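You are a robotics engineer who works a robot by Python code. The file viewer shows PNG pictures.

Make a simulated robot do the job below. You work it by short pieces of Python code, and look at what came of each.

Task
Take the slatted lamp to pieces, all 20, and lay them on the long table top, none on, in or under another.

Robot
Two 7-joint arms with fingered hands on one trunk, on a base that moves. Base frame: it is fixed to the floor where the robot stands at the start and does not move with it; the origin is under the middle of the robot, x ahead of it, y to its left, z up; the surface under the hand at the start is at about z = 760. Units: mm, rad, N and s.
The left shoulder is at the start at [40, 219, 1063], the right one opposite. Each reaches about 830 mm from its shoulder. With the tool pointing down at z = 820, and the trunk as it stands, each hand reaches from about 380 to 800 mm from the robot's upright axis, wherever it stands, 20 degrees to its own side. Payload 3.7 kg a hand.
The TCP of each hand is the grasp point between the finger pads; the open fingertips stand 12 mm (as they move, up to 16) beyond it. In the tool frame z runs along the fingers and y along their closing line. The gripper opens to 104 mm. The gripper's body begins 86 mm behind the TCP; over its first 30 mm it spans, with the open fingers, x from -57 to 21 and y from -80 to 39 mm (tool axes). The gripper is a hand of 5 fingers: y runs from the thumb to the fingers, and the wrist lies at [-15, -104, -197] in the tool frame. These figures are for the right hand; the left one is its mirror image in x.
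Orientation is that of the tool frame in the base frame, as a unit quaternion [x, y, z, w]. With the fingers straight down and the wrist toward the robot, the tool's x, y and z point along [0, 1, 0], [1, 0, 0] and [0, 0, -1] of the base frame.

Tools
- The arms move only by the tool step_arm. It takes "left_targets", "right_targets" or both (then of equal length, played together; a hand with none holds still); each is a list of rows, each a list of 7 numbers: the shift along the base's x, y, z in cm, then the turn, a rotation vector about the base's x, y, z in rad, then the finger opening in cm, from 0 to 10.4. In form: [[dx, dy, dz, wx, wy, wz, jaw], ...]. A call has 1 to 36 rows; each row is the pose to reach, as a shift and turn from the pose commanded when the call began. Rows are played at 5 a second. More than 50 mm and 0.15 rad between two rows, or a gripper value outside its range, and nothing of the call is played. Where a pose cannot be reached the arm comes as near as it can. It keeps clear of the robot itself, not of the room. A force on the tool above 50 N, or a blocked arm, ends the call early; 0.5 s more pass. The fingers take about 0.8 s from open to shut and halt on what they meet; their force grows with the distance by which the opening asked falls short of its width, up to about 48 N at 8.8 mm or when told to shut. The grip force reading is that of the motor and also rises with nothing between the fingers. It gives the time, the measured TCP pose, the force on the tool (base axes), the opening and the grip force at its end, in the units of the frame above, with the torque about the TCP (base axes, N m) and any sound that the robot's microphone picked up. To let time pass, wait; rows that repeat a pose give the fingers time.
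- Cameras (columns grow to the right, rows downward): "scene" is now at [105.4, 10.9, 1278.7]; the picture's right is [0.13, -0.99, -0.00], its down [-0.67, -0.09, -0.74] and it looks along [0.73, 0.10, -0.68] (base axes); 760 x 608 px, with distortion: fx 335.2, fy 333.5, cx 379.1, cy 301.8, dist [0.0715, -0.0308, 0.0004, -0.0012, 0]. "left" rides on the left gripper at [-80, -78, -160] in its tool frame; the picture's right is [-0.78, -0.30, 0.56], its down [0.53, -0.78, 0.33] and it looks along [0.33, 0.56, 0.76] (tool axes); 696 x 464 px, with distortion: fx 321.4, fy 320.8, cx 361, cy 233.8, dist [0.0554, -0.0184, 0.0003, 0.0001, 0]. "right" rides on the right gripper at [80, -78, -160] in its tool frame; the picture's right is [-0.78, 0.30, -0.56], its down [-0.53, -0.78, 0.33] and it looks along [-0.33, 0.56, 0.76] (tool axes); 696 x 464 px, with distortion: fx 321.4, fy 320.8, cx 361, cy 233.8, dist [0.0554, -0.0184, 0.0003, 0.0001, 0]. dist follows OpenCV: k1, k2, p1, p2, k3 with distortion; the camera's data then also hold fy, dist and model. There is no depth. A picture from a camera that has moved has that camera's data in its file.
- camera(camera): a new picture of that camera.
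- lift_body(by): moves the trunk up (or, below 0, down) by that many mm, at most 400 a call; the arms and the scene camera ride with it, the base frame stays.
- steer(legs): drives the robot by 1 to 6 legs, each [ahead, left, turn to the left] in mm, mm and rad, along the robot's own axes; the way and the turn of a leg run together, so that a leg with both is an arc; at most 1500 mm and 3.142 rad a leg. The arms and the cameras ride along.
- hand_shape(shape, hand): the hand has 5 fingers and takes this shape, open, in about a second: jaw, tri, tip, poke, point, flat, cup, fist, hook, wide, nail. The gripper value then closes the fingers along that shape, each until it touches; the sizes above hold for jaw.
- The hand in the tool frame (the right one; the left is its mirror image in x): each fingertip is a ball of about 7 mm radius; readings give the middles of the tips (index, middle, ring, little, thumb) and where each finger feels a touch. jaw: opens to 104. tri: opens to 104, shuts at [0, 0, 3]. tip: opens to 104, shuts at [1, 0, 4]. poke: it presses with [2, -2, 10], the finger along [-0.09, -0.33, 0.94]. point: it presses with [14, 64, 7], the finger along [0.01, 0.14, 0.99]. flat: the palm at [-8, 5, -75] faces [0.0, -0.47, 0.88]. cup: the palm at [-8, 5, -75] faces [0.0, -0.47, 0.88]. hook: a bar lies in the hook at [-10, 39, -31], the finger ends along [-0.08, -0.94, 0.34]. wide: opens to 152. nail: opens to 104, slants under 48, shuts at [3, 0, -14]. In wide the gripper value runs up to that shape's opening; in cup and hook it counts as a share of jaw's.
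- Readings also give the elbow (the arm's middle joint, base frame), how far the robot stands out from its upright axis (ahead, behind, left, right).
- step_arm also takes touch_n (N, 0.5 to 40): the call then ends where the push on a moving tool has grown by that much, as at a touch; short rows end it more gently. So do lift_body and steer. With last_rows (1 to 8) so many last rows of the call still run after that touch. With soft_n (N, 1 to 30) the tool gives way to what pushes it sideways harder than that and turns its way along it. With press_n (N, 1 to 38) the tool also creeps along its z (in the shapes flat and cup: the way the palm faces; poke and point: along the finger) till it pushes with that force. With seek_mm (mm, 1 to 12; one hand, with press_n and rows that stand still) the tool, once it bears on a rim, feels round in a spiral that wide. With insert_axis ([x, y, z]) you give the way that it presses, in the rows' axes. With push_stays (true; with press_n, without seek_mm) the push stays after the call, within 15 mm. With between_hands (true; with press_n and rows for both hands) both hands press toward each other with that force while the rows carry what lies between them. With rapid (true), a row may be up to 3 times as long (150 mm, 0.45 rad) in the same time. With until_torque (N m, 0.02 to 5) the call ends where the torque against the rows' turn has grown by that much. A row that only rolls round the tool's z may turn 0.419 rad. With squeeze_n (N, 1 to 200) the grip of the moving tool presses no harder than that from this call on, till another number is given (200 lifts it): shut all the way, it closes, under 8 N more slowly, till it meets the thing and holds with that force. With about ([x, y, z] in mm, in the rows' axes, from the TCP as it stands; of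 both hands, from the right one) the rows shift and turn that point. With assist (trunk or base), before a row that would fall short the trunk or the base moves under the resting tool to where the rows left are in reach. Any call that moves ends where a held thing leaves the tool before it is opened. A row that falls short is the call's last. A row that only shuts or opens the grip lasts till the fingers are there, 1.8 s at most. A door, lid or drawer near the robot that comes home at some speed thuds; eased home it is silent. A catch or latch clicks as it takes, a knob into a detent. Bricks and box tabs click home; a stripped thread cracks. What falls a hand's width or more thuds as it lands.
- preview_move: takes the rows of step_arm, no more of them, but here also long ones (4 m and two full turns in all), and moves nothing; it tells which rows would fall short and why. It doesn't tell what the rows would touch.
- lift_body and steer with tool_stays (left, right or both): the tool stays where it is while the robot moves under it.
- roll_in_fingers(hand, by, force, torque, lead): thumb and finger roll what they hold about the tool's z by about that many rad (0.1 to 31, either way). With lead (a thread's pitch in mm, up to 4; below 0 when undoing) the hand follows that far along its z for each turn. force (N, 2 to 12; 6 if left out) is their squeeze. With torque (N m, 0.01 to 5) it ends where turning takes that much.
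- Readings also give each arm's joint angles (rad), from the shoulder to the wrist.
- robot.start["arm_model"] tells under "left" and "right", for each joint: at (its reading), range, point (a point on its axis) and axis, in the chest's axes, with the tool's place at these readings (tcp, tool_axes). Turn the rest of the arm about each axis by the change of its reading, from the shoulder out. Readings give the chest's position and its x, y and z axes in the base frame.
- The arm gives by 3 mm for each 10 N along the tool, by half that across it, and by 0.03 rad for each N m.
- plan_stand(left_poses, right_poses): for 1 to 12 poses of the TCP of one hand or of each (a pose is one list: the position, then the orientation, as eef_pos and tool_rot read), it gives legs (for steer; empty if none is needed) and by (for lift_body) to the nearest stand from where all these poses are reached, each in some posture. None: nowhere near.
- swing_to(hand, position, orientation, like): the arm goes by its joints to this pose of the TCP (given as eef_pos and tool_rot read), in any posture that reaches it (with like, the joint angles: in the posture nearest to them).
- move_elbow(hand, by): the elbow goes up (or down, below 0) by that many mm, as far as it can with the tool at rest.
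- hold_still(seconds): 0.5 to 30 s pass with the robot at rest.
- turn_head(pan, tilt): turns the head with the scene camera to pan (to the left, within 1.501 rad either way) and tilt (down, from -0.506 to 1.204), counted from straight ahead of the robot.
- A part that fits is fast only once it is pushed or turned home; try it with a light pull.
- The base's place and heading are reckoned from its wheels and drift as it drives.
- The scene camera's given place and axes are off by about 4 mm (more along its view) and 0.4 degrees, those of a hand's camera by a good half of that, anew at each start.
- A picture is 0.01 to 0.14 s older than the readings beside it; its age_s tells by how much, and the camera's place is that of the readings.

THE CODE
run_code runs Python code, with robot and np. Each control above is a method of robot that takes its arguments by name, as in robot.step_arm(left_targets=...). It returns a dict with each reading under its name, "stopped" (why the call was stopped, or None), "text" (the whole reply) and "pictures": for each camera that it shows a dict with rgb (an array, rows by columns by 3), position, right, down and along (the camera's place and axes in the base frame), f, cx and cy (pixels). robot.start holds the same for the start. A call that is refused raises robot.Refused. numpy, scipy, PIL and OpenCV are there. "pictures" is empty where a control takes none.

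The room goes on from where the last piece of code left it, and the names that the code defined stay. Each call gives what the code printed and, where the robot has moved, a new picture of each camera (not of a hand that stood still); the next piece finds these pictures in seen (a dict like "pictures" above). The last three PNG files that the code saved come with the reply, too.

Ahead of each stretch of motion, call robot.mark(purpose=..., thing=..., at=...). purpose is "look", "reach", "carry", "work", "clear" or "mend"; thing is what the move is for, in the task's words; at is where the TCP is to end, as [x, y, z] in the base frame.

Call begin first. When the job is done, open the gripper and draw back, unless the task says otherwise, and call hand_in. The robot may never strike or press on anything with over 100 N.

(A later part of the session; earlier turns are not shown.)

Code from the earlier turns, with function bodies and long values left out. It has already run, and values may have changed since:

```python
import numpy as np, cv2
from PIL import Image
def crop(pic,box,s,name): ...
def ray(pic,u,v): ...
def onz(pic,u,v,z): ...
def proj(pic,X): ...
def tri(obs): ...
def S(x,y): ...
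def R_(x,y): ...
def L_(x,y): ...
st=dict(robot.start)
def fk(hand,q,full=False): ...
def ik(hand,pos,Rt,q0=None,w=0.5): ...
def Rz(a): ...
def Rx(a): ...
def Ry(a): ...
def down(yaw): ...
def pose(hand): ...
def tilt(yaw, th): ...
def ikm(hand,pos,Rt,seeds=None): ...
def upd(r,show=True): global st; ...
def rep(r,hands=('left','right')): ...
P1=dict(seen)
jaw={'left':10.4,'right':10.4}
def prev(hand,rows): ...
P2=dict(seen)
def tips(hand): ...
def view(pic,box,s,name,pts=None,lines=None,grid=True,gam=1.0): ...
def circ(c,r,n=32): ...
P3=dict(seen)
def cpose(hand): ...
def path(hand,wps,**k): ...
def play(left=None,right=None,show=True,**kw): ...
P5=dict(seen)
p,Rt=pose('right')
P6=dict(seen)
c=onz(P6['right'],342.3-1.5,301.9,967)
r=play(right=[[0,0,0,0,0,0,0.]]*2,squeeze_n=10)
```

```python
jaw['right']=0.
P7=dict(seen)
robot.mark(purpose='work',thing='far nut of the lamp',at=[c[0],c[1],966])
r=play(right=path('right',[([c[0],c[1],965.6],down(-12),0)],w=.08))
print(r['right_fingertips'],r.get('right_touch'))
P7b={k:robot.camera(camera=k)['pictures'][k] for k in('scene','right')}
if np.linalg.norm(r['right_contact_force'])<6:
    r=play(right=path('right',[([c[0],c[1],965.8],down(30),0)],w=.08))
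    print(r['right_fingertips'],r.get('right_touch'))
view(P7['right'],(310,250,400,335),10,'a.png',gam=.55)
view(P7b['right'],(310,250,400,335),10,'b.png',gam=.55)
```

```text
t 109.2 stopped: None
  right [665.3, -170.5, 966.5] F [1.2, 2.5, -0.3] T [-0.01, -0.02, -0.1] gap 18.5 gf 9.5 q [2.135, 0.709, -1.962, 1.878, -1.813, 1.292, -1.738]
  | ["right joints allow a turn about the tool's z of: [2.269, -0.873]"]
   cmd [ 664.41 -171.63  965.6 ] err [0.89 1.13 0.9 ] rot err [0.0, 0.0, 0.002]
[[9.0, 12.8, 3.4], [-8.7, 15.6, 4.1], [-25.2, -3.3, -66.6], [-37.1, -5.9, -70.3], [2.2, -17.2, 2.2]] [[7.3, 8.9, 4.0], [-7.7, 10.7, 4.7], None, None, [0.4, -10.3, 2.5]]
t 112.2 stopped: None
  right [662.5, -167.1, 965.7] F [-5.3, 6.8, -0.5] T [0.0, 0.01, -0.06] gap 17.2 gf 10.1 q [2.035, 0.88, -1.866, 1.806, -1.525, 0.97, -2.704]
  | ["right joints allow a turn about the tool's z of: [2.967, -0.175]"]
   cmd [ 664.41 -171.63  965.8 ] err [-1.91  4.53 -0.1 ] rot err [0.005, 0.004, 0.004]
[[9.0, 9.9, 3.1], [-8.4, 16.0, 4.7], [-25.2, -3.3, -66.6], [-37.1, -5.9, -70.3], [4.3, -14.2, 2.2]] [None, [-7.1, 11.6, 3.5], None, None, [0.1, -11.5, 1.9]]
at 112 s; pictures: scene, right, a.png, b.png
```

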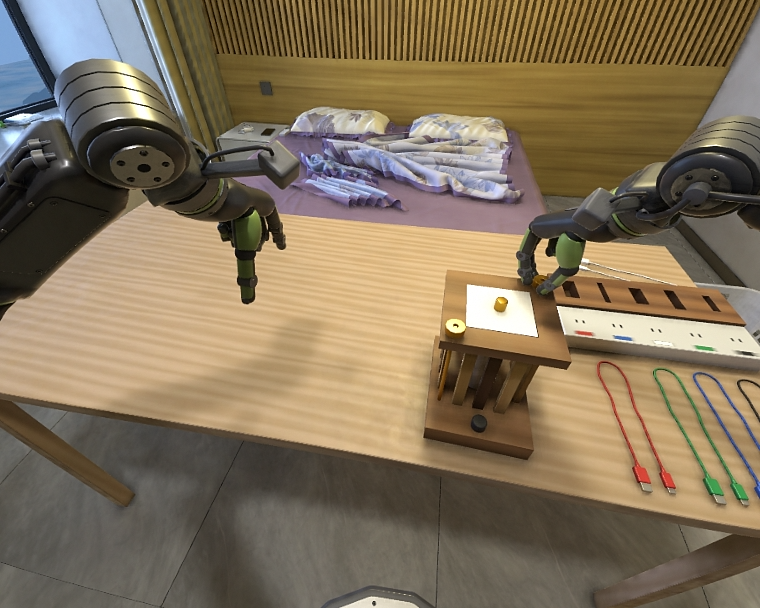

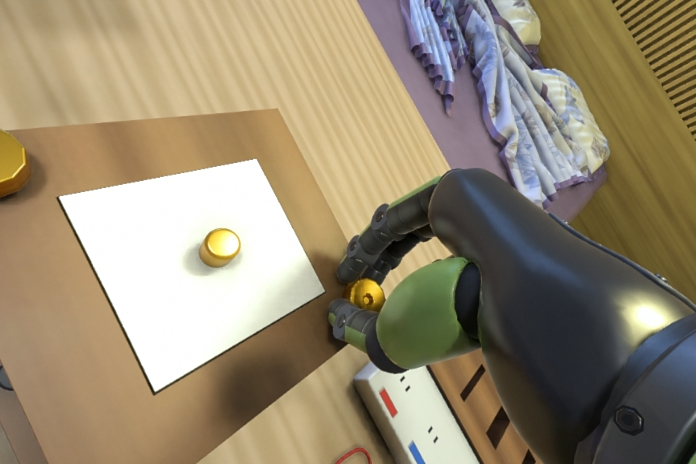

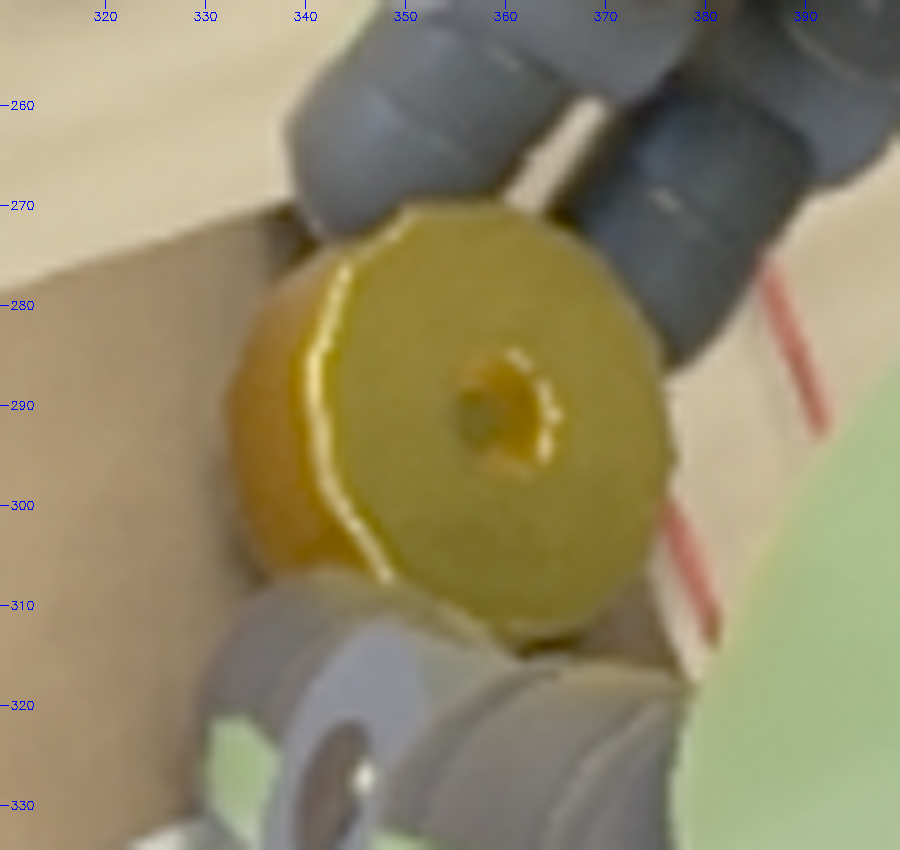

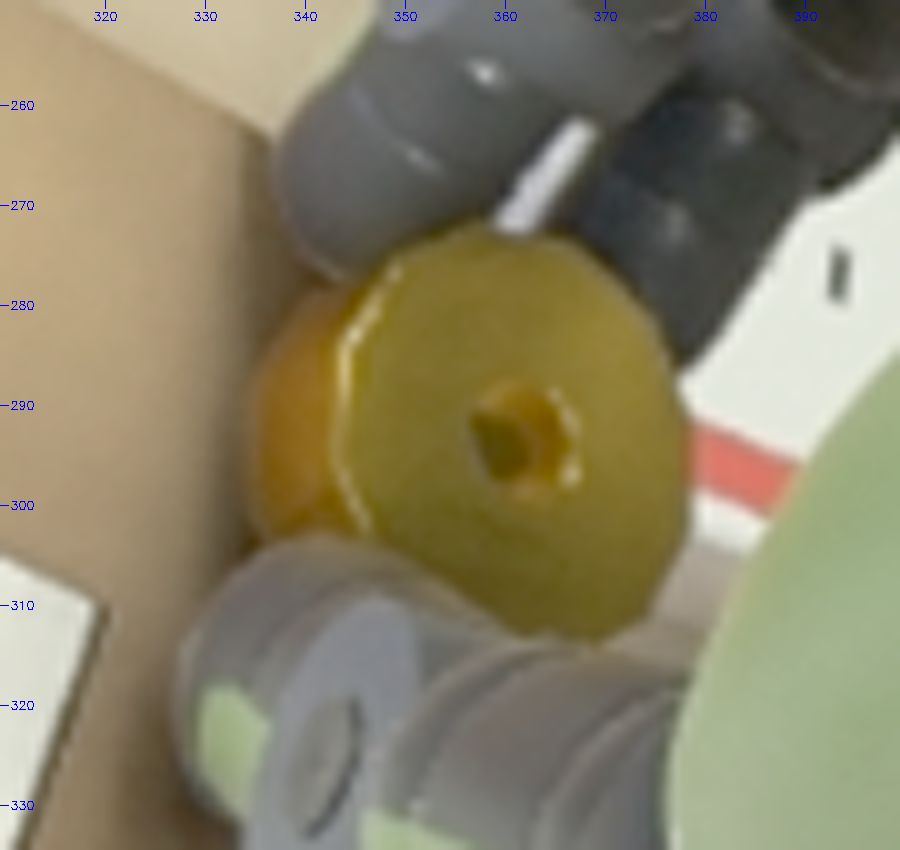

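```python
robot.mark(purpose='mend',thing='far nut of the lamp',at=[665,-172,972])
r=play(right=[[0,0,0,0,0,0,3.2],[0,0,0,0,0,0,4.0],[0,0,.2,0,0,0,4.6]])
r=upd(robot.hand_shape(shape='tri',hand='left'),False);jaw['left']=10.4
sc=robot.camera(camera='scene')['pictures']['scene']
view(sc,(410,250,580,465),5,'a.png',gam=.8)
n1=onz(sc,455.5,325,966);print(n1)
robot.mark(purpose='reach',thing='near nut of the lamp',at=[n1[0],n1[1],1000])
rl=path('left',[([n1[0],n1[1],1000],down(-55),4.8)])
rr=path('right',[([665,-172,985],down(-20),4.6)],w=.1)
r=play(left=rl,right=rr)
```

```text
t 114.9 stopped: None
  right [664.3, -170.7, 968.5] F [-0.4, -0.1, 0.4] T [0.01, 0.0, 0.06] gap 47.7 gf 0.1 q [2.033, 0.883, -1.859, 1.794, -1.513, 0.981, -2.719]
  | ["right joints allow a turn about the tool's z of: [2.967, -0.175]"]
   cmd [ 664.41 -171.63  967.8 ] err [-0.11  0.93  0.7 ] rot err [0.004, 0.007, 0.003]
[554.15 -46.33 966.  ]
t 119.1 stopped: None
  left [552.9, -44.4, 1000.3] F [-0.7, 0.4, 0.3] T [0.0, -0.01, -0.01] gap 47.8 gf 0.0 q [1.499, 0.319, -1.028, 1.894, 1.321, -1.539, 0.531]
  right [663.4, -172.3, 984.7] F [0.5, -0.3, 0.4] T [-0.02, 0.0, 0.0] gap 46.0 gf 0.1 q [2.171, 0.658, -1.955, 1.843, -1.772, 1.389, -1.627]
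  | ["left joints allow a turn about the tool's z of: [2.443, -1.92]", "right joints allow a turn about the tool's z of: [1.92, -1.047]"]
   cmd [ 554.15  -46.33 1000.  ] err [-1.25  1.93  0.3 ] rot err [0.005, 0.006, -0.002]
   cmd [ 665. -172.  985.] err [-1.6 -0.3 -0.3] rot err [0.001, -0.002, 0.004]
at 119 s; pictures: scene, right, left, a.png
```

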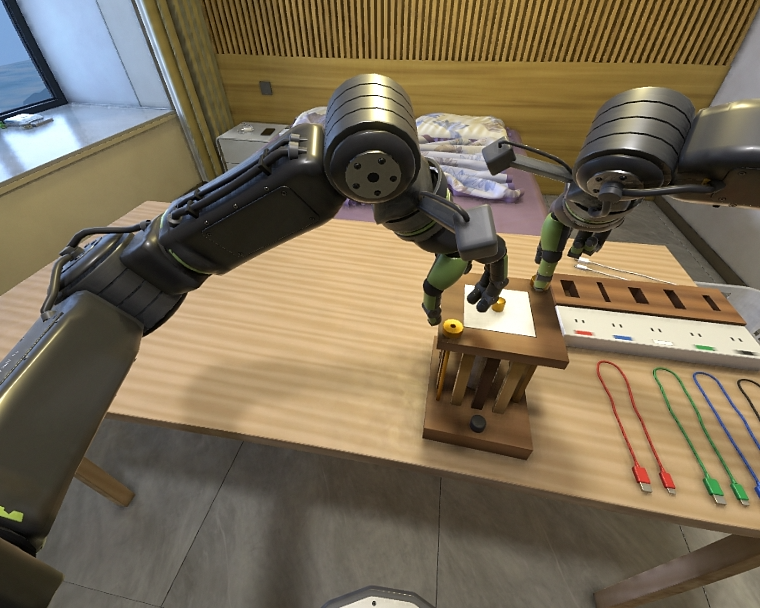

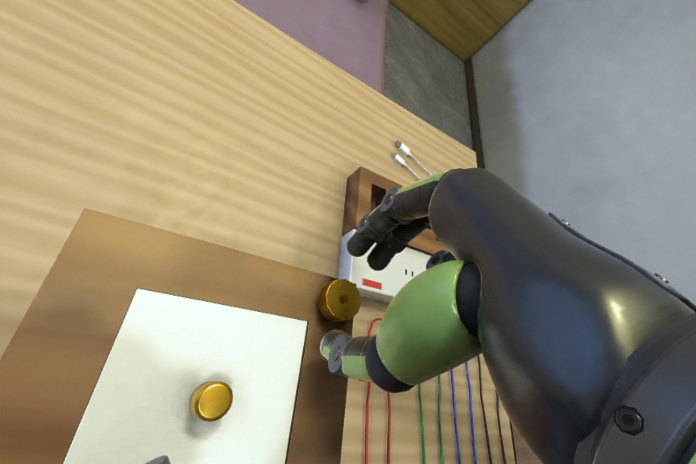

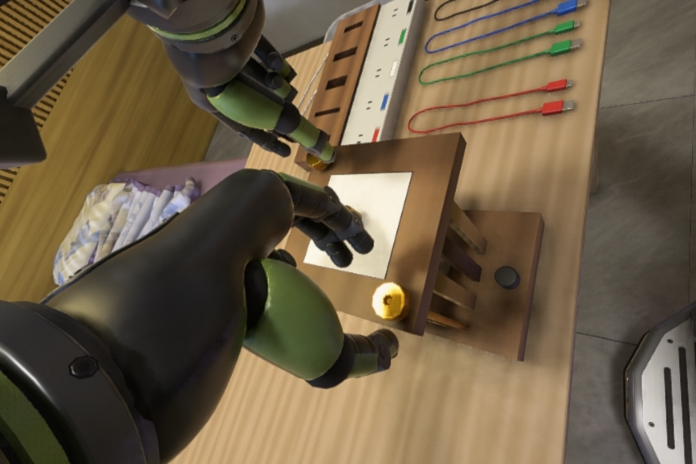

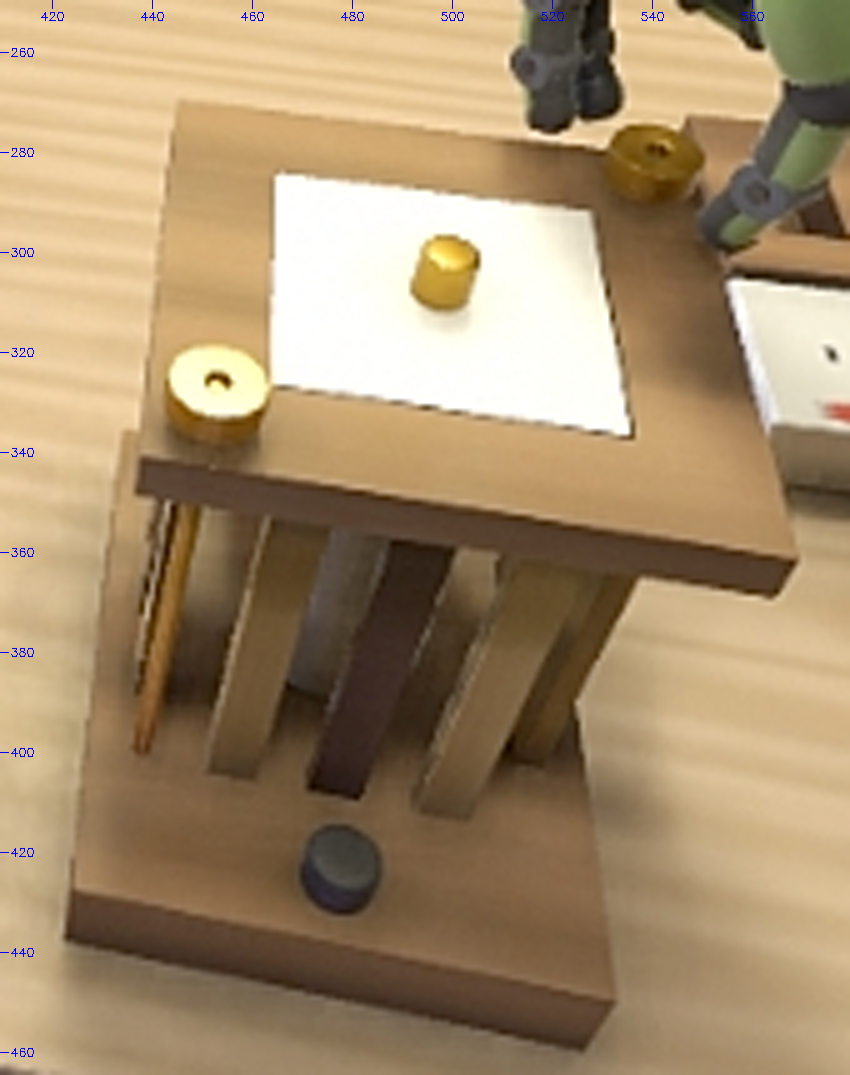

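```python
P8=dict(seen)
view(P8['right'],(305,230,395,345),9,'a.png',gam=.55,pts=tips('right')[[0,1,4]])
view(P8['left'],(320,225,420,365),7,'b.png',gam=.7,pts=tips('left')[[0,1,4]])
```

```text
at 119 s; pictures: a.png, b.png
```

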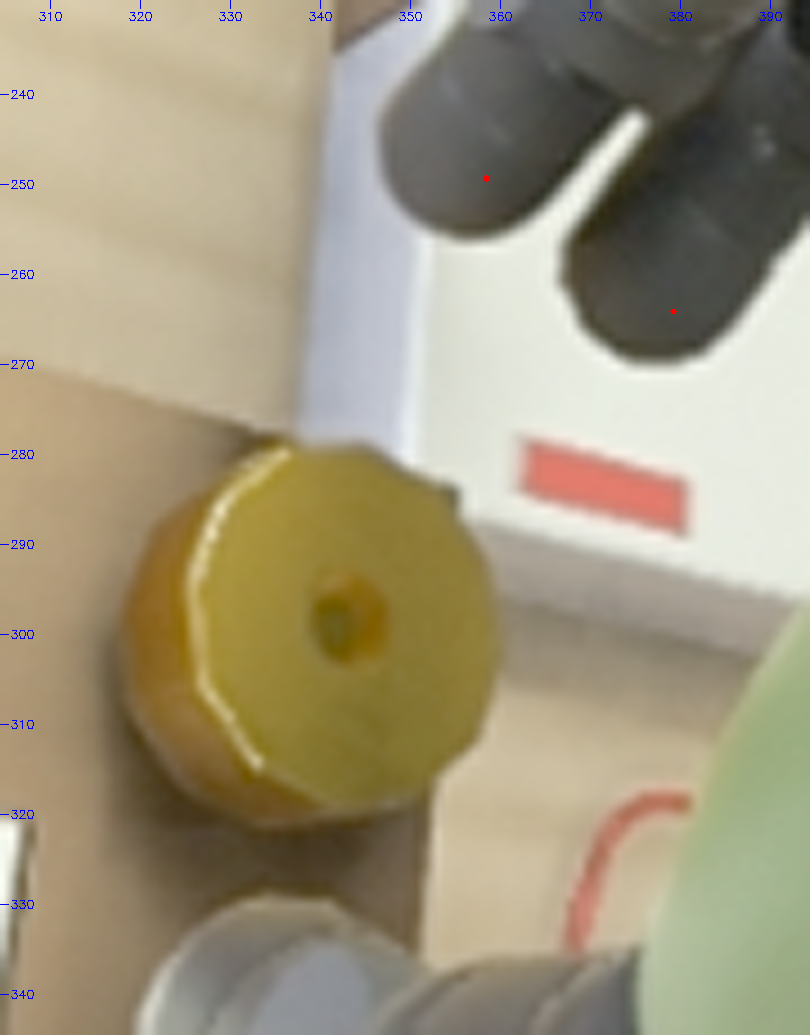

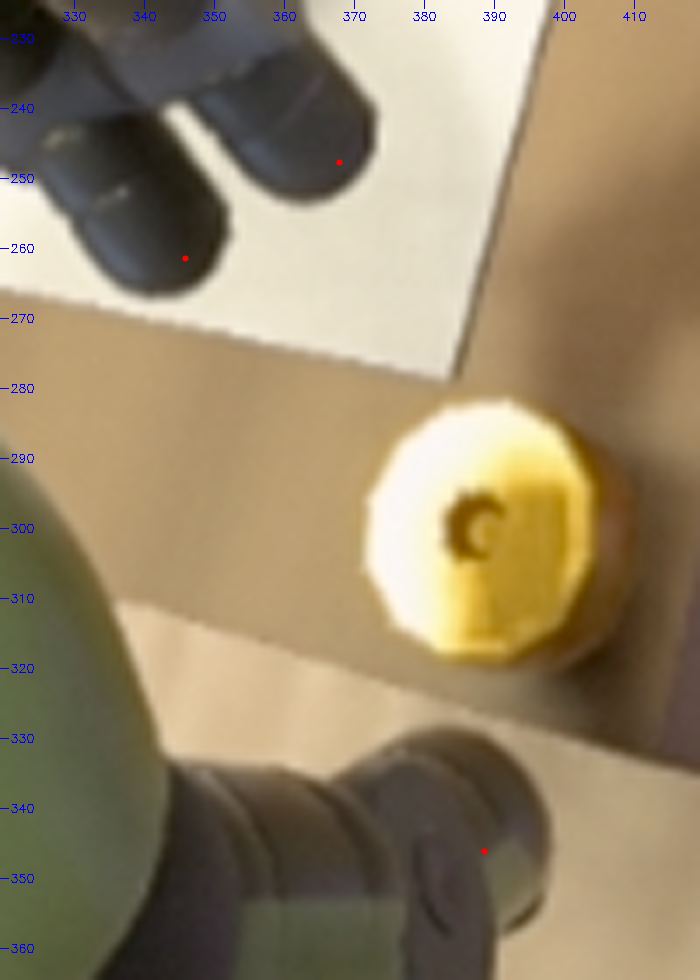

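```python
c2=onz(P8['right'],343.2-1.5,298.7,967);c1=onz(P8['left'],387.5+2,300+1,966)
print(c2,c1,onz(P8['left'],387.5,300,966),onz(sc,453,325.6,966),onz(sc,541,279.5,966))
c1=(c1+onz(sc,453,325.6,966))/2
robot.mark(purpose='reach',thing='both nuts of the lamp',at=[c1[0],c1[1],965])
rl=path('left',[([c1[0],c1[1],978],down(-55),4.4),([c1[0],c1[1],965.5],down(-55),4.0)],v=8,rnd=3)
rr=path('right',[([c2[0],c2[1],975],down(-25),4.4),([c2[0],c2[1],965.3],down(-25),4.0)],v=5,rnd=3,w=.04)
r=play(left=rl,right=rr,touch_n=6)
if not r['stopped']:
    r=play(left=[[0,0,0,0,0,0,0.]]*2,right=[[0,0,0,0,0,0,0.]]*2,squeeze_n=10)
for h in('left','right'): print(r[h+'_fingertips'],r.get(h+'_touch'))
```

```text
[ 664.74 -171.5   967.  ] [557.39 -45.87 966.  ] [559.09 -46.33 966.  ] [552.64 -43.13 966.  ] [ 664.94 -173.21  966.  ]
t 121.2 stopped: None
  left [552.5, -42.4, 966.4] F [0.7, 1.2, -0.4] T [-0.02, 0.0, 0.0] gap 40.7 gf 0.1 q [1.428, 0.346, -1.066, 1.937, 1.257, -1.494, 0.531]
  right [663.6, -171.7, 965.6] F [0.9, 0.0, 0.2] T [0.05, -0.02, 0.03] gap 39.7 gf 0.1 q [2.142, 0.63, -1.976, 1.847, -1.796, 1.415, -1.51]
  | ["left joints allow a turn about the tool's z of: [2.443, -1.92]", "right joints allow a turn about the tool's z of: [2.094, -1.047]"]
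   cmd [555.02 -44.5  965.5 ] err [-2.52  2.1   0.9 ] rot err [0.003, 0.003, -0.002]
   cmd [ 664.74 -171.5   965.3 ] err [-1.14 -0.2   0.3 ] rot err [0.006, 0.006, 0.003]
t 123.1 stopped: None
  left [554.0, -44.3, 967.2] F [2.6, -2.0, 0.2] T [-0.07, -0.01, 0.01] gap 18.3 gf 10.6 q [1.428, 0.344, -1.066, 1.937, 1.257, -1.494, 0.531]
  right [664.0, -171.5, 965.5] F [0.2, 2.1, 1.3] T [0.01, -0.01, 0.04] gap 18.4 gf 9.9 q [2.142, 0.632, -1.976, 1.848, -1.796, 1.415, -1.51]
  | ["left joints allow a turn about the tool's z of: [2.443, -1.92]", "right joints allow a turn about the tool's z of: [2.094, -1.047]"]
   cmd [555.02 -44.5  965.5 ] err [-1.02  0.2   1.7 ] rot err [0.001, 0.003, -0.002]
   cmd [ 664.74 -171.5   965.3 ] err [-0.74 -0.    0.2 ] rot err [0.005, 0.003, 0.004]
[[-8.9, 15.2, 3.9], [8.6, 15.3, 3.5], [25.4, -7.5, -60.9], [35.6, -7.5, -66.9], [0.2, -17.6, 1.8]] [[-7.4, 12.6, 6.1], [7.1, 10.5, 3.9], None, None, [-1.1, -12.7, 1.9]]
[[8.4, 14.1, 3.9], [-8.0, 18.5, 4.7], [-24.4, -6.6, -61.1], [-35.5, -6.9, -67.0], [-0.1, -16.2, 2.9]] [[4.5, 10.6, 4.8], [-8.1, 13.2, 3.5], None, None, [0.0, -10.9, 2.6]]
at 123 s; pictures: scene, right, left
```

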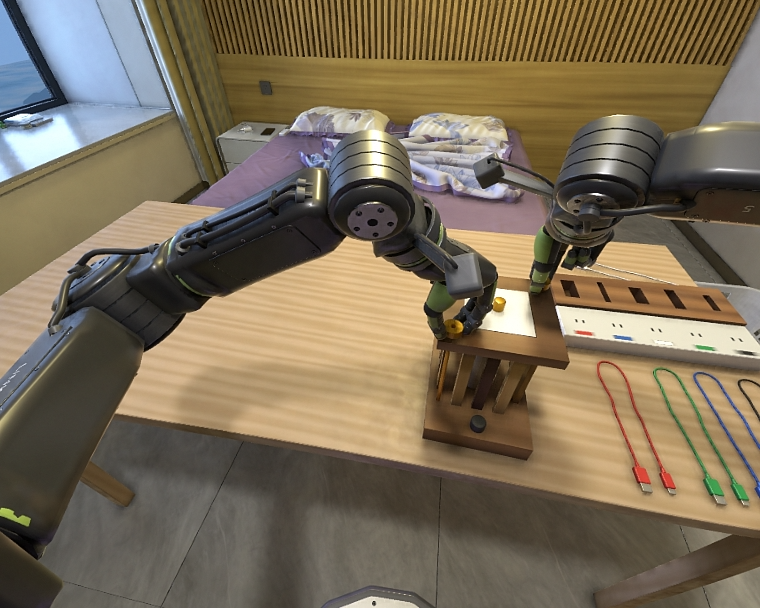

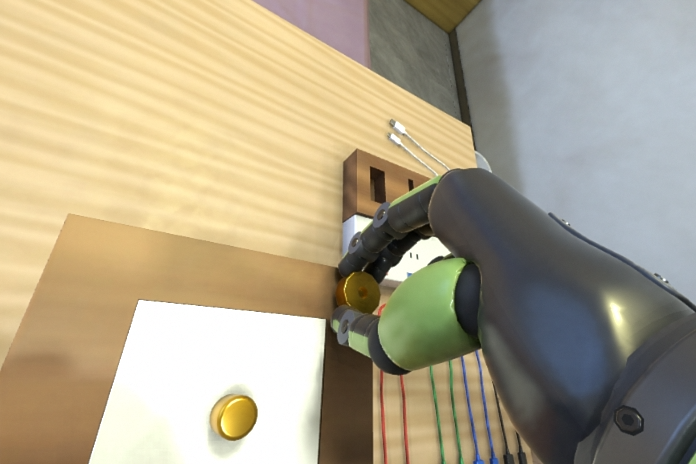

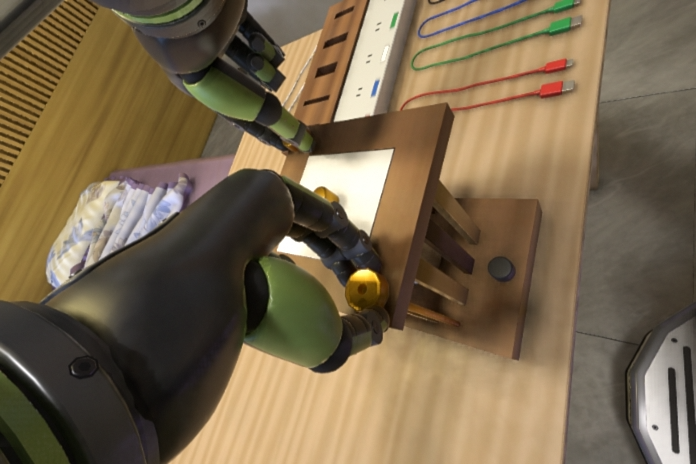

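```python
robot.mark(purpose='reach',thing='near nut of the lamp',at=[555,-44.5,965])
r=play(left=[[.03,-.03,0,0,0,0,2.8],[.05,-.05,-.3,0,0,0,2.8],[.05,-.05,-.3,0,0,0,2.8]],show=False)
r=play(left=[[0,0,0,0,0,0,0.]]*2,right=[[0,0,-.05,0,0,0,0.]]*2,squeeze_n=40)
for h in('left','right'): print(r[h+'_fingertips'],r.get(h+'_touch'))
P9={k:robot.camera(camera=k)['pictures'][k] for k in('left','right')}
robot.mark(purpose='work',thing='far nut of the lamp',at=[664.7,-171.5,965])
if r['right_finger_gap']>12 and r['left_finger_gap']>12:
    r=play(right=path('right',[(None,down(-10),0)],w=.05))
    for h in('left','right'): print(r[h+'_contact_force'],r[h+'_fingertips'],r.get(h+'_touch'))
```

```text
cmd [555.52 -45.   962.5 ] err [-1.62  0.5   4.2 ] rot err [-0.002, -0.001, 0.003]
t 125.9 stopped: None
  left [556.3, -43.6, 965.4] F [4.0, 1.6, 3.7] T [-0.2, -0.05, 0.05] gap 13.2 gf 40.1 q [1.424, 0.346, -1.066, 1.934, 1.25, -1.487, 0.527]
  right [664.6, -170.5, 964.6] F [-2.5, 1.6, 2.8] T [-0.01, -0.04, 0.07] gap 13.3 gf 40.0 q [2.14, 0.63, -1.976, 1.848, -1.798, 1.415, -1.508]
  | ["left joints allow a turn about the tool's z of: [2.443, -1.92]", "right joints allow a turn about the tool's z of: [2.094, -1.047]"]
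   cmd [555.52 -45.   962.5 ] err [0.78 1.4  2.9 ] rot err [-0.004, -0.001, 0.003]
   cmd [ 664.74 -171.5   964.8 ] err [-0.14  1.   -0.2 ] rot err [0.005, 0.003, 0.004]
[[-10.1, 14.1, 4.0], [8.4, 11.5, 3.1], [23.2, -6.8, -59.5], [36.0, -7.5, -64.2], [0.5, -15.9, 1.6]] [[-8.6, 12.3, 5.9], [7.2, 8.2, 2.9], None, None, [0.2, -12.6, 1.6]]
[[7.7, 12.7, 3.9], [-10.3, 18.7, 2.4], [-25.3, -3.7, -64.9], [-36.8, -5.4, -69.7], [-0.2, -14.5, 1.9]] [[5.1, 9.8, 3.3], [-8.3, 14.4, 2.5], None, None, [0.0, -10.3, 2.0]]
t 128.0 stopped: None
  right [663.5, -170.1, 965.2] F [-3.5, 1.0, 2.1] T [0.06, -0.04, -0.16] gap 12.6 gf 40.4 q [2.124, 0.723, -1.951, 1.888, -1.82, 1.276, -1.766]
  | ["right joints allow a turn about the tool's z of: [2.269, -0.873]"]
   cmd [ 664.74 -171.5   964.8 ] err [-1.24  1.4   0.4 ] rot err [0.004, -0.002, 0.0]
[4.6, 1.6, 4.2] [[-9.5, 14.2, 4.0], [8.1, 11.2, 3.2], [24.5, -3.6, -64.9], [37.2, -4.5, -69.6], [0.5, -15.9, 1.6]] [[-8.2, 11.1, 5.1], [6.8, 8.8, 2.6], None, None, [-0.7, -12.4, 1.2]]
[-3.5, 1.0, 2.1] [[8.4, 12.6, 3.7], [-16.2, 12.1, 1.7], [-25.3, -3.7, -64.9], [-36.8, -5.4, -69.7], [3.5, -13.2, 2.3]] [[7.6, 9.8, 5.0], [-12.5, 10.2, 2.1], None, None, [2.1, -9.4, 2.4]]
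at 128 s; pictures: scene, right, left
```

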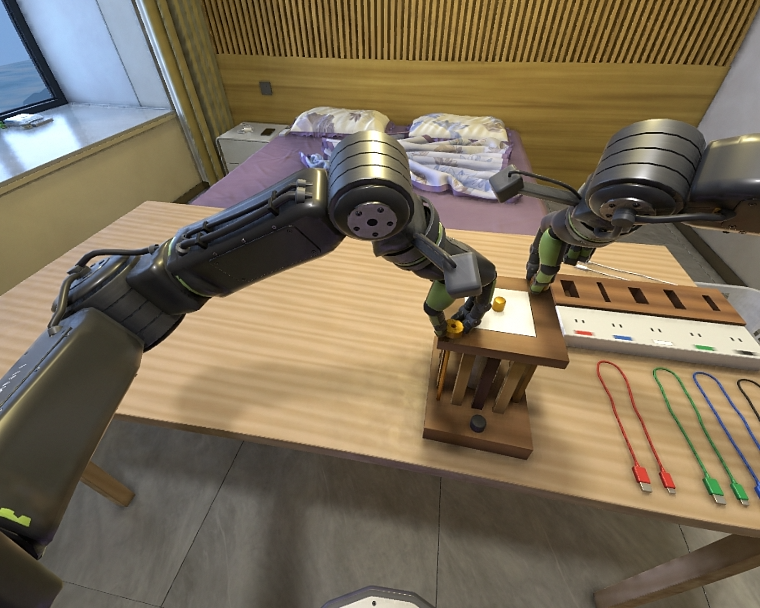

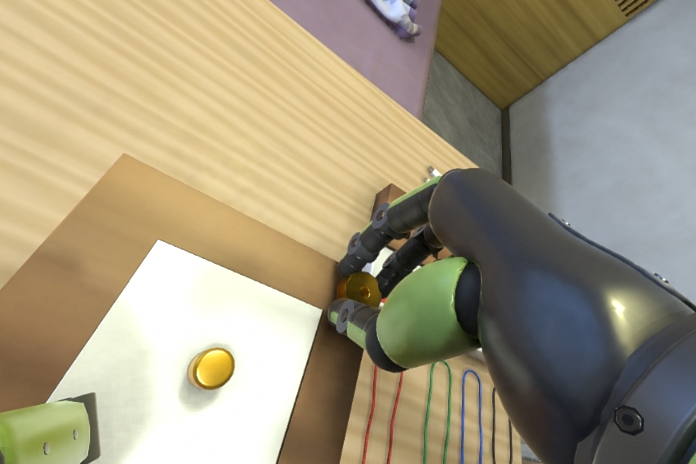

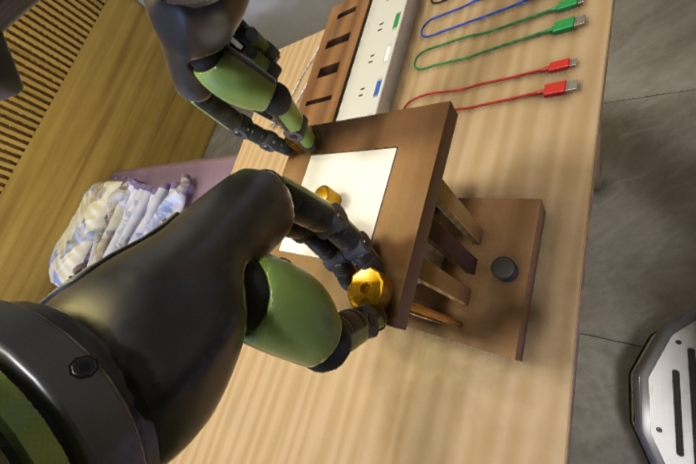

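```python
P10=dict(seen)
def fing(h): print('   ',h,'F',st[h+'_contact_force'],'T',st[h+'_wrist_torque'],[st[h+'_fingertips'][i] for i in(0,1,4)],st.get(h+'_touch'))
_upd=upd
def upd(r,show=True):
    for h in('left','right'): st.pop(h+'_touch',None)
    return _upd(r,show)
r=play(right=path('right',[(None,down(5),0)],w=.05),show=False)
fing('right');fing('left')
P11={k:robot.camera(camera=k)['pictures'][k] for k in('left','right')}
for pp,n in((P9,'a'),(P10,'b'),(P11,'c')): view(pp['right'],(315,255,405,335),9,n+'.png',gam=.5)
```

```text
cmd [ 664.74 -171.5   964.8 ] err [-3.04  7.1   1.3 ] rot err [0.007, 0.002, 0.016]
    right F [-10.1, 13.4, 1.6] T [0.0, -0.06, 0.15] [[6.3, -4.3, -1.7], [-6.1, 18.3, 3.9], [0.5, -8.0, 0.6]] [None, [-9.0, 14.5, 4.3], None, None, [-1.2, -5.8, 0.9]]
    left F [7.1, -3.5, 4.5] T [-0.17, -0.09, -0.02] [[-9.8, 15.8, 4.9], [8.5, 13.0, 3.2], [1.0, -14.9, 2.4]] [[-7.6, 11.7, 6.2], [6.4, 8.2, 3.2], None, None, [-0.2, -11.0, 2.0]]
at 130 s; pictures: scene, right, a.png, b.png, c.png
```

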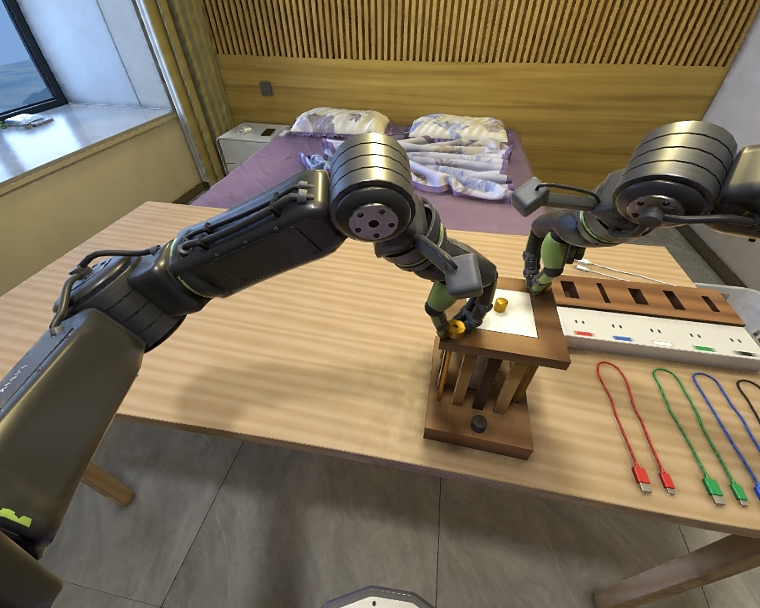

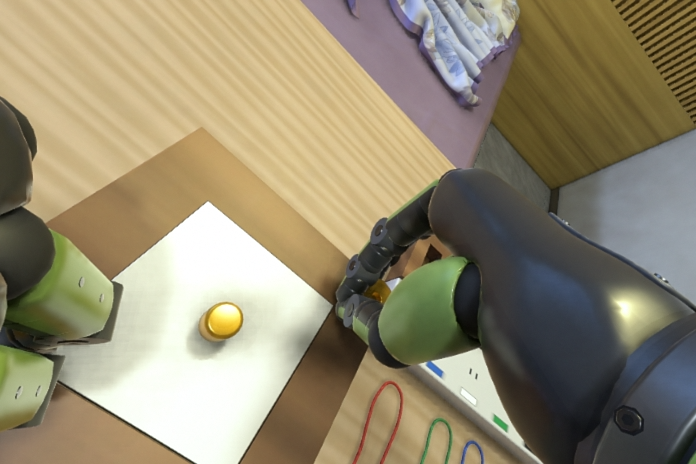

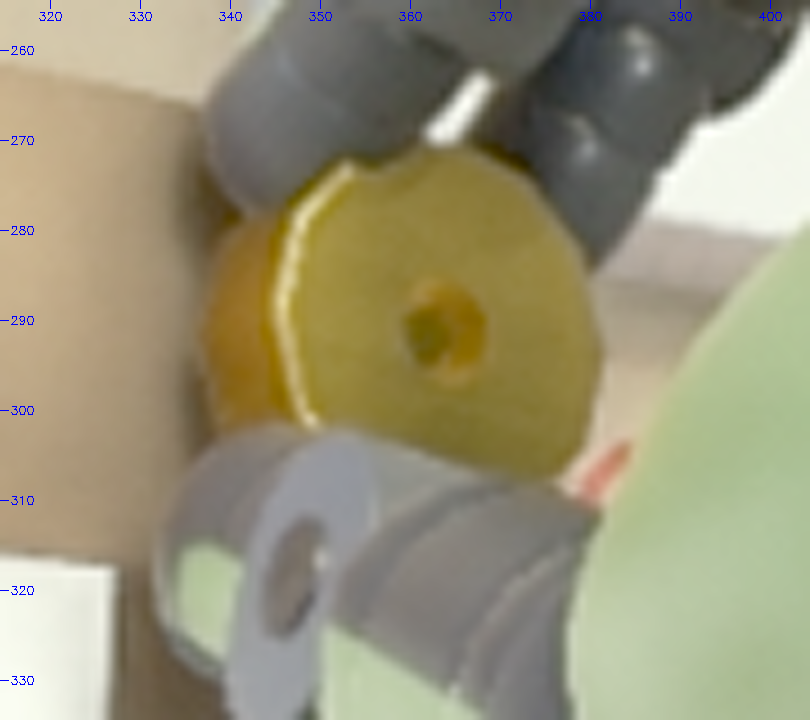

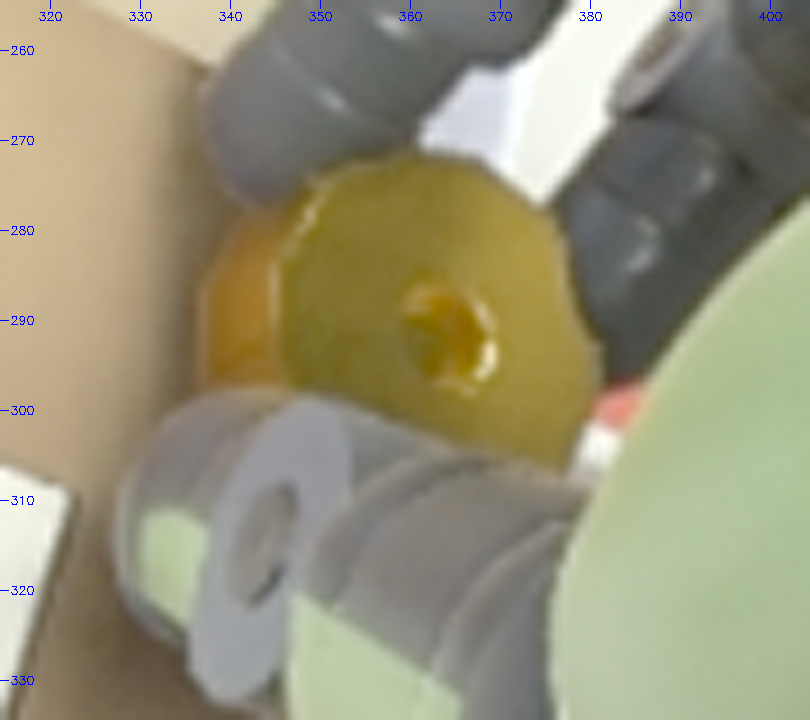

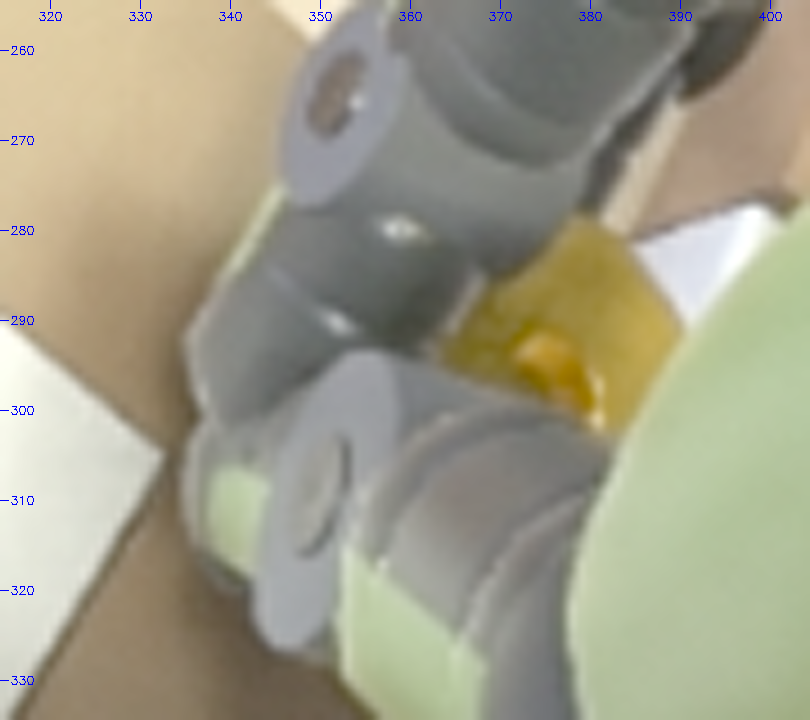

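```python
robot.mark(purpose='mend',thing='far nut of the lamp',at=[664.7,-171.5,968])
r=play(right=[[0,0,0,0,0,0,2.5],[0,0,0.1,0,0,0,3.6],[0,0,.3,0,0,0,4.4],[0,0,.3,0,0,0,4.4]])
fing('right');fing('left')
P12={k:robot.camera(camera=k)['pictures'][k] for k in('left','right','scene')}
def rect(pic,c,z,half,s,gam=.6,yaw=0):
    n=int(2*half*s);g=(np.arange(n)+.5)/s-half
    A,B=np.meshgrid(-g,-g,indexing='ij')
    ca,sa=np.cos(np.radians(yaw)),np.sin(np.radians(yaw))
    X=np.stack([c[0]+ca*A-sa*B,c[1]+sa*A+ca*B,np.full_like(A,z)],-1).reshape(-1,3)
    Xc=X-np.array(pic['position']);x=Xc@np.array(pic['right']);y=Xc@np.array(pic['down']);zz=Xc@np.array(pic['along'])
    x=x/zz;y=y/zz;k1,k2,p1,p2,k3=pic['dist'];r2=x*x+y*y;d=1+k1*r2+k2*r2*r2
    u=(x*d+2*p1*x*y+p2*(r2+2*x*x))*pic['f']+pic['cx'];v=(y*d+p1*(r2+2*y*y)+2*p2*x*y)*pic['fy']+pic['cy']
    u[(zz<=0)|(r2>2.5)]=-10
    im=cv2.remap(pic['rgb'],u.reshape(n,n).astype(np.float32),v.reshape(n,n).astype(np.float32),cv2.INTER_CUBIC)
    return (255*(im/255.)**gam).astype(np.uint8)
ims=[]
for pp,uv in((P1,(266.6,212.3)),(P2,(323,309.3)),(P3,(357.5,295.3)),(P5,(343.5,300.7)),(P6,(342.3,301.7)),(P8,(343.2,298.7))):
    ims.append(rect(pp['right'],onz(pp['right'],*uv,966),966,20,10))
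Image.fromarray(np.vstack([np.hstack(ims[:3]),np.hstack(ims[3:])])).save('a.png')
view(P12['right'],(315,255,405,335),9,'b.png',gam=.5)
```

```text
t 133.3 stopped: None
  right [664.0, -170.9, 969.4] F [0.0, 0.2, 0.2] T [-0.03, -0.03, 0.04] gap 42.5 gf 0.0 q [2.103, 0.798, -1.932, 1.873, -1.759, 1.126, -2.091]
  | ["right joints allow a turn about the tool's z of: [2.618, -0.524]"]
   cmd [ 664.74 -171.5   967.8 ] err [-0.74  0.6   1.6 ] rot err [0.004, 0.002, 0.006]
    right F [0.0, 0.2, 0.2] T [-0.03, -0.03, 0.04] [[7.9, 28.7, 4.6], [-8.9, 29.0, 3.6], [-0.6, -29.8, 2.6]] None
    left F [-5.4, 4.4, 14.2] T [0.01, -0.07, 0.0] [[-13.0, 11.7, 5.5], [10.0, -10.4, -7.2], [1.8, 4.3, -2.4]] [[-10.6, 15.2, 10.0], None, None, None, [3.5, 3.0, 0.7]]
at 133 s; pictures: scene, right, left, a.png, b.png
```

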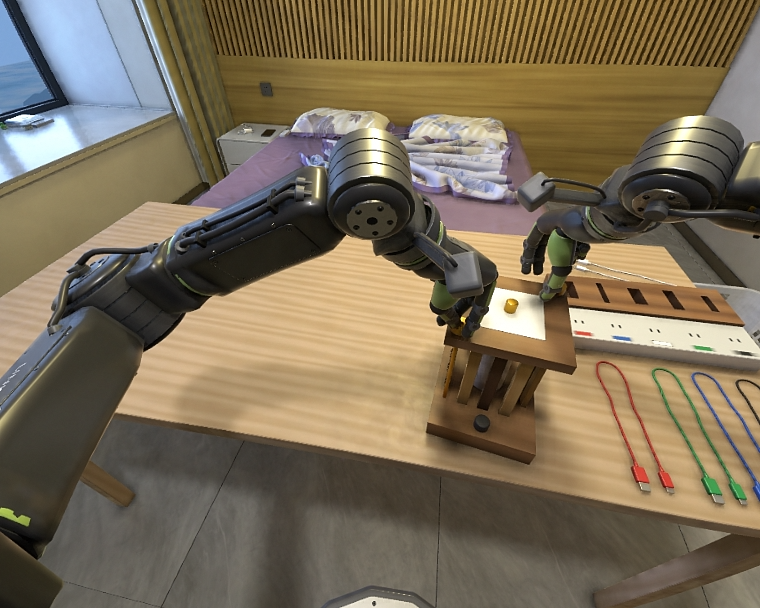

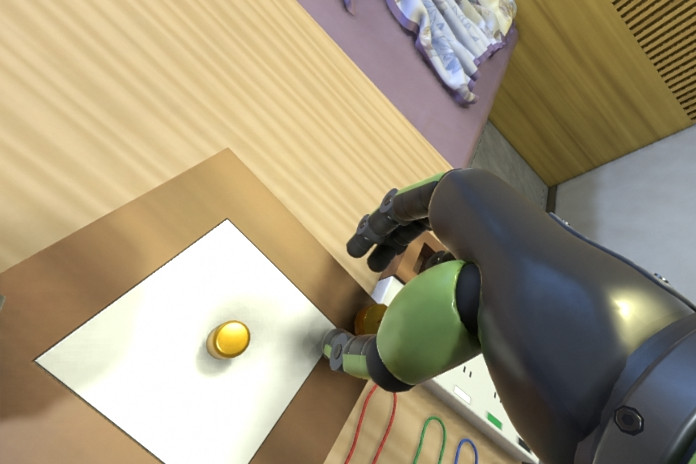

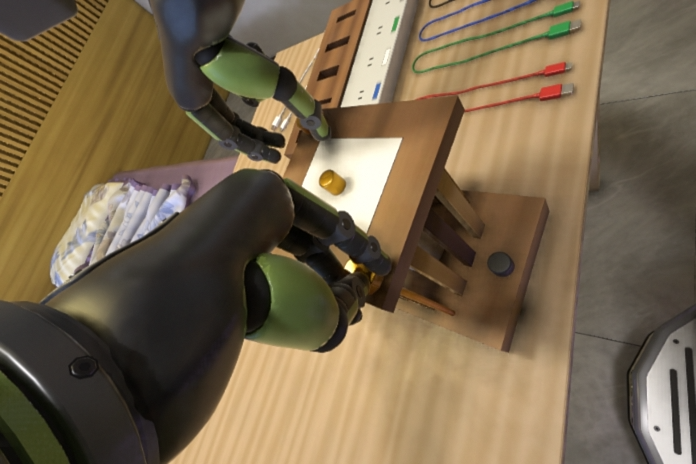

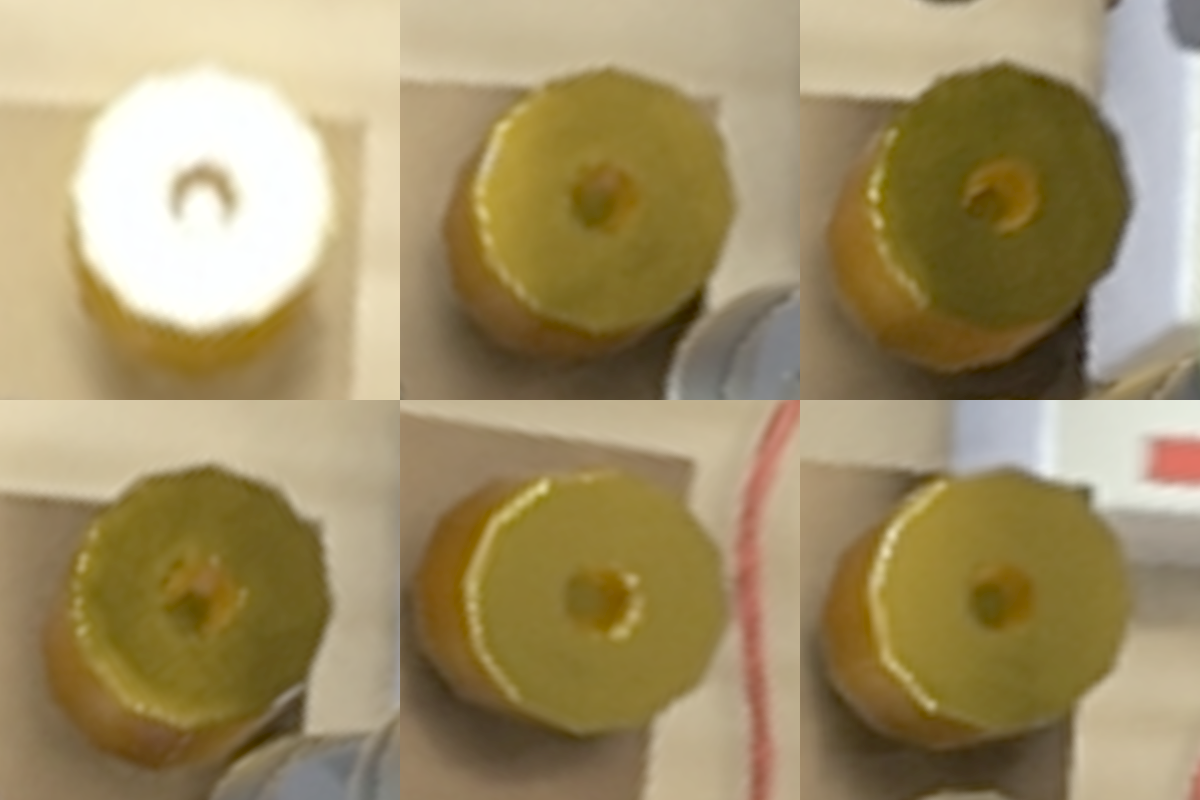

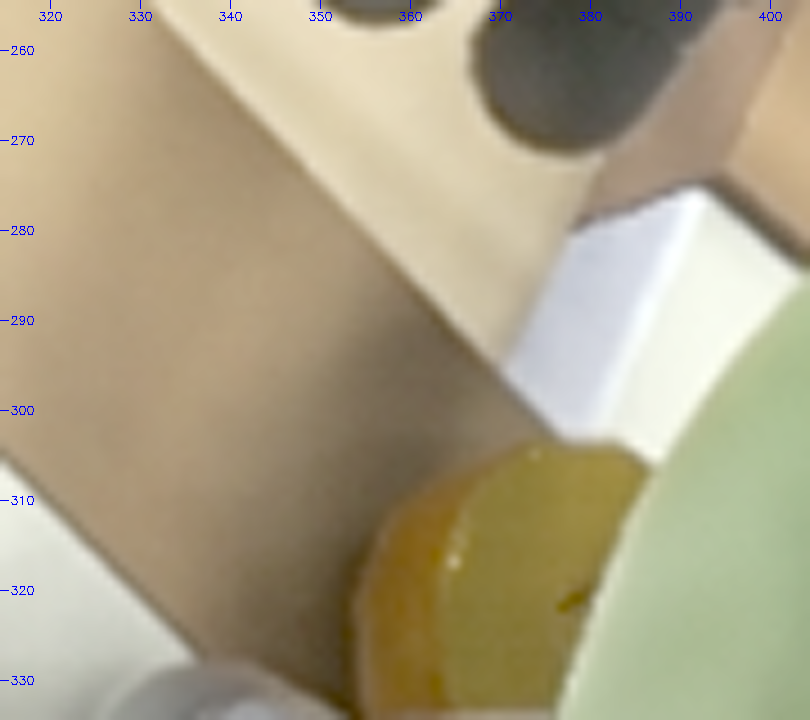

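```python
robot.mark(purpose='mend',thing='nuts of the lamp',at=[555,-35,1000])
pl,Rl=pose('left');print(pl)
r=play(left=[[0,0,.2,0,0,0,1.2],[0,0,.5,0,0,0,2.2],[0,0,.8,0,0,0,3.2],[0,0,1.5,0,0,0,4.2],[0,.4,2.6,0,0,0,4.8],[0,1.0,3.8,0,0,0,5.0]],
       right=[[0,0,.3,0,0,0,4.6],[0,0,.8,0,0,0,5],[0,0,1.4,0,0,0,5],[0,-.2,2.0,0,0,0,5],[0,-.6,2.6,0,0,0,5],[0,-1.0,3.2,0,0,0,5]])
fing('left')
r=upd(robot.hand_shape(shape='tip',hand='left'),False)
r=upd(robot.hand_shape(shape='tip',hand='right'),False);jaw['left']=jaw['right']=10.4
```

```text
[552.9 -43.9 971.5]
t 135.5 stopped: None
  left [554.1, -34.0, 1000.4] F [0.0, -1.0, -0.1] T [-0.01, 0.0, -0.03] gap 49.8 gf 0.0 q [1.489, 0.347, -1.012, 1.909, 1.332, -1.546, 0.515]
  right [665.4, -180.5, 999.8] F [-0.2, -0.3, -0.6] T [0.02, -0.01, 0.01] gap 48.6 gf 0.1 q [2.152, 0.817, -1.894, 1.841, -1.684, 1.178, -2.164]
  | ["left joints allow a turn about the tool's z of: [2.618, -2.269]", "right joints allow a turn about the tool's z of: [2.443, -0.524]"]
   cmd [ 555.52  -35.   1000.5 ] err [-1.42  1.   -0.1 ] rot err [0.005, 0.004, 0.0]
   cmd [ 664.74 -181.5   999.8 ] err [0.66 1.   0.  ] rot err [0.005, 0.006, 0.005]
    left F [0.0, -1.0, -0.1] T [-0.01, 0.0, -0.03] [[-9.0, 32.5, 4.1], [8.1, 31.8, 4.3], [-0.2, -33.0, 3.7]] None
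at 138 s; pictures: scene, right, left
```

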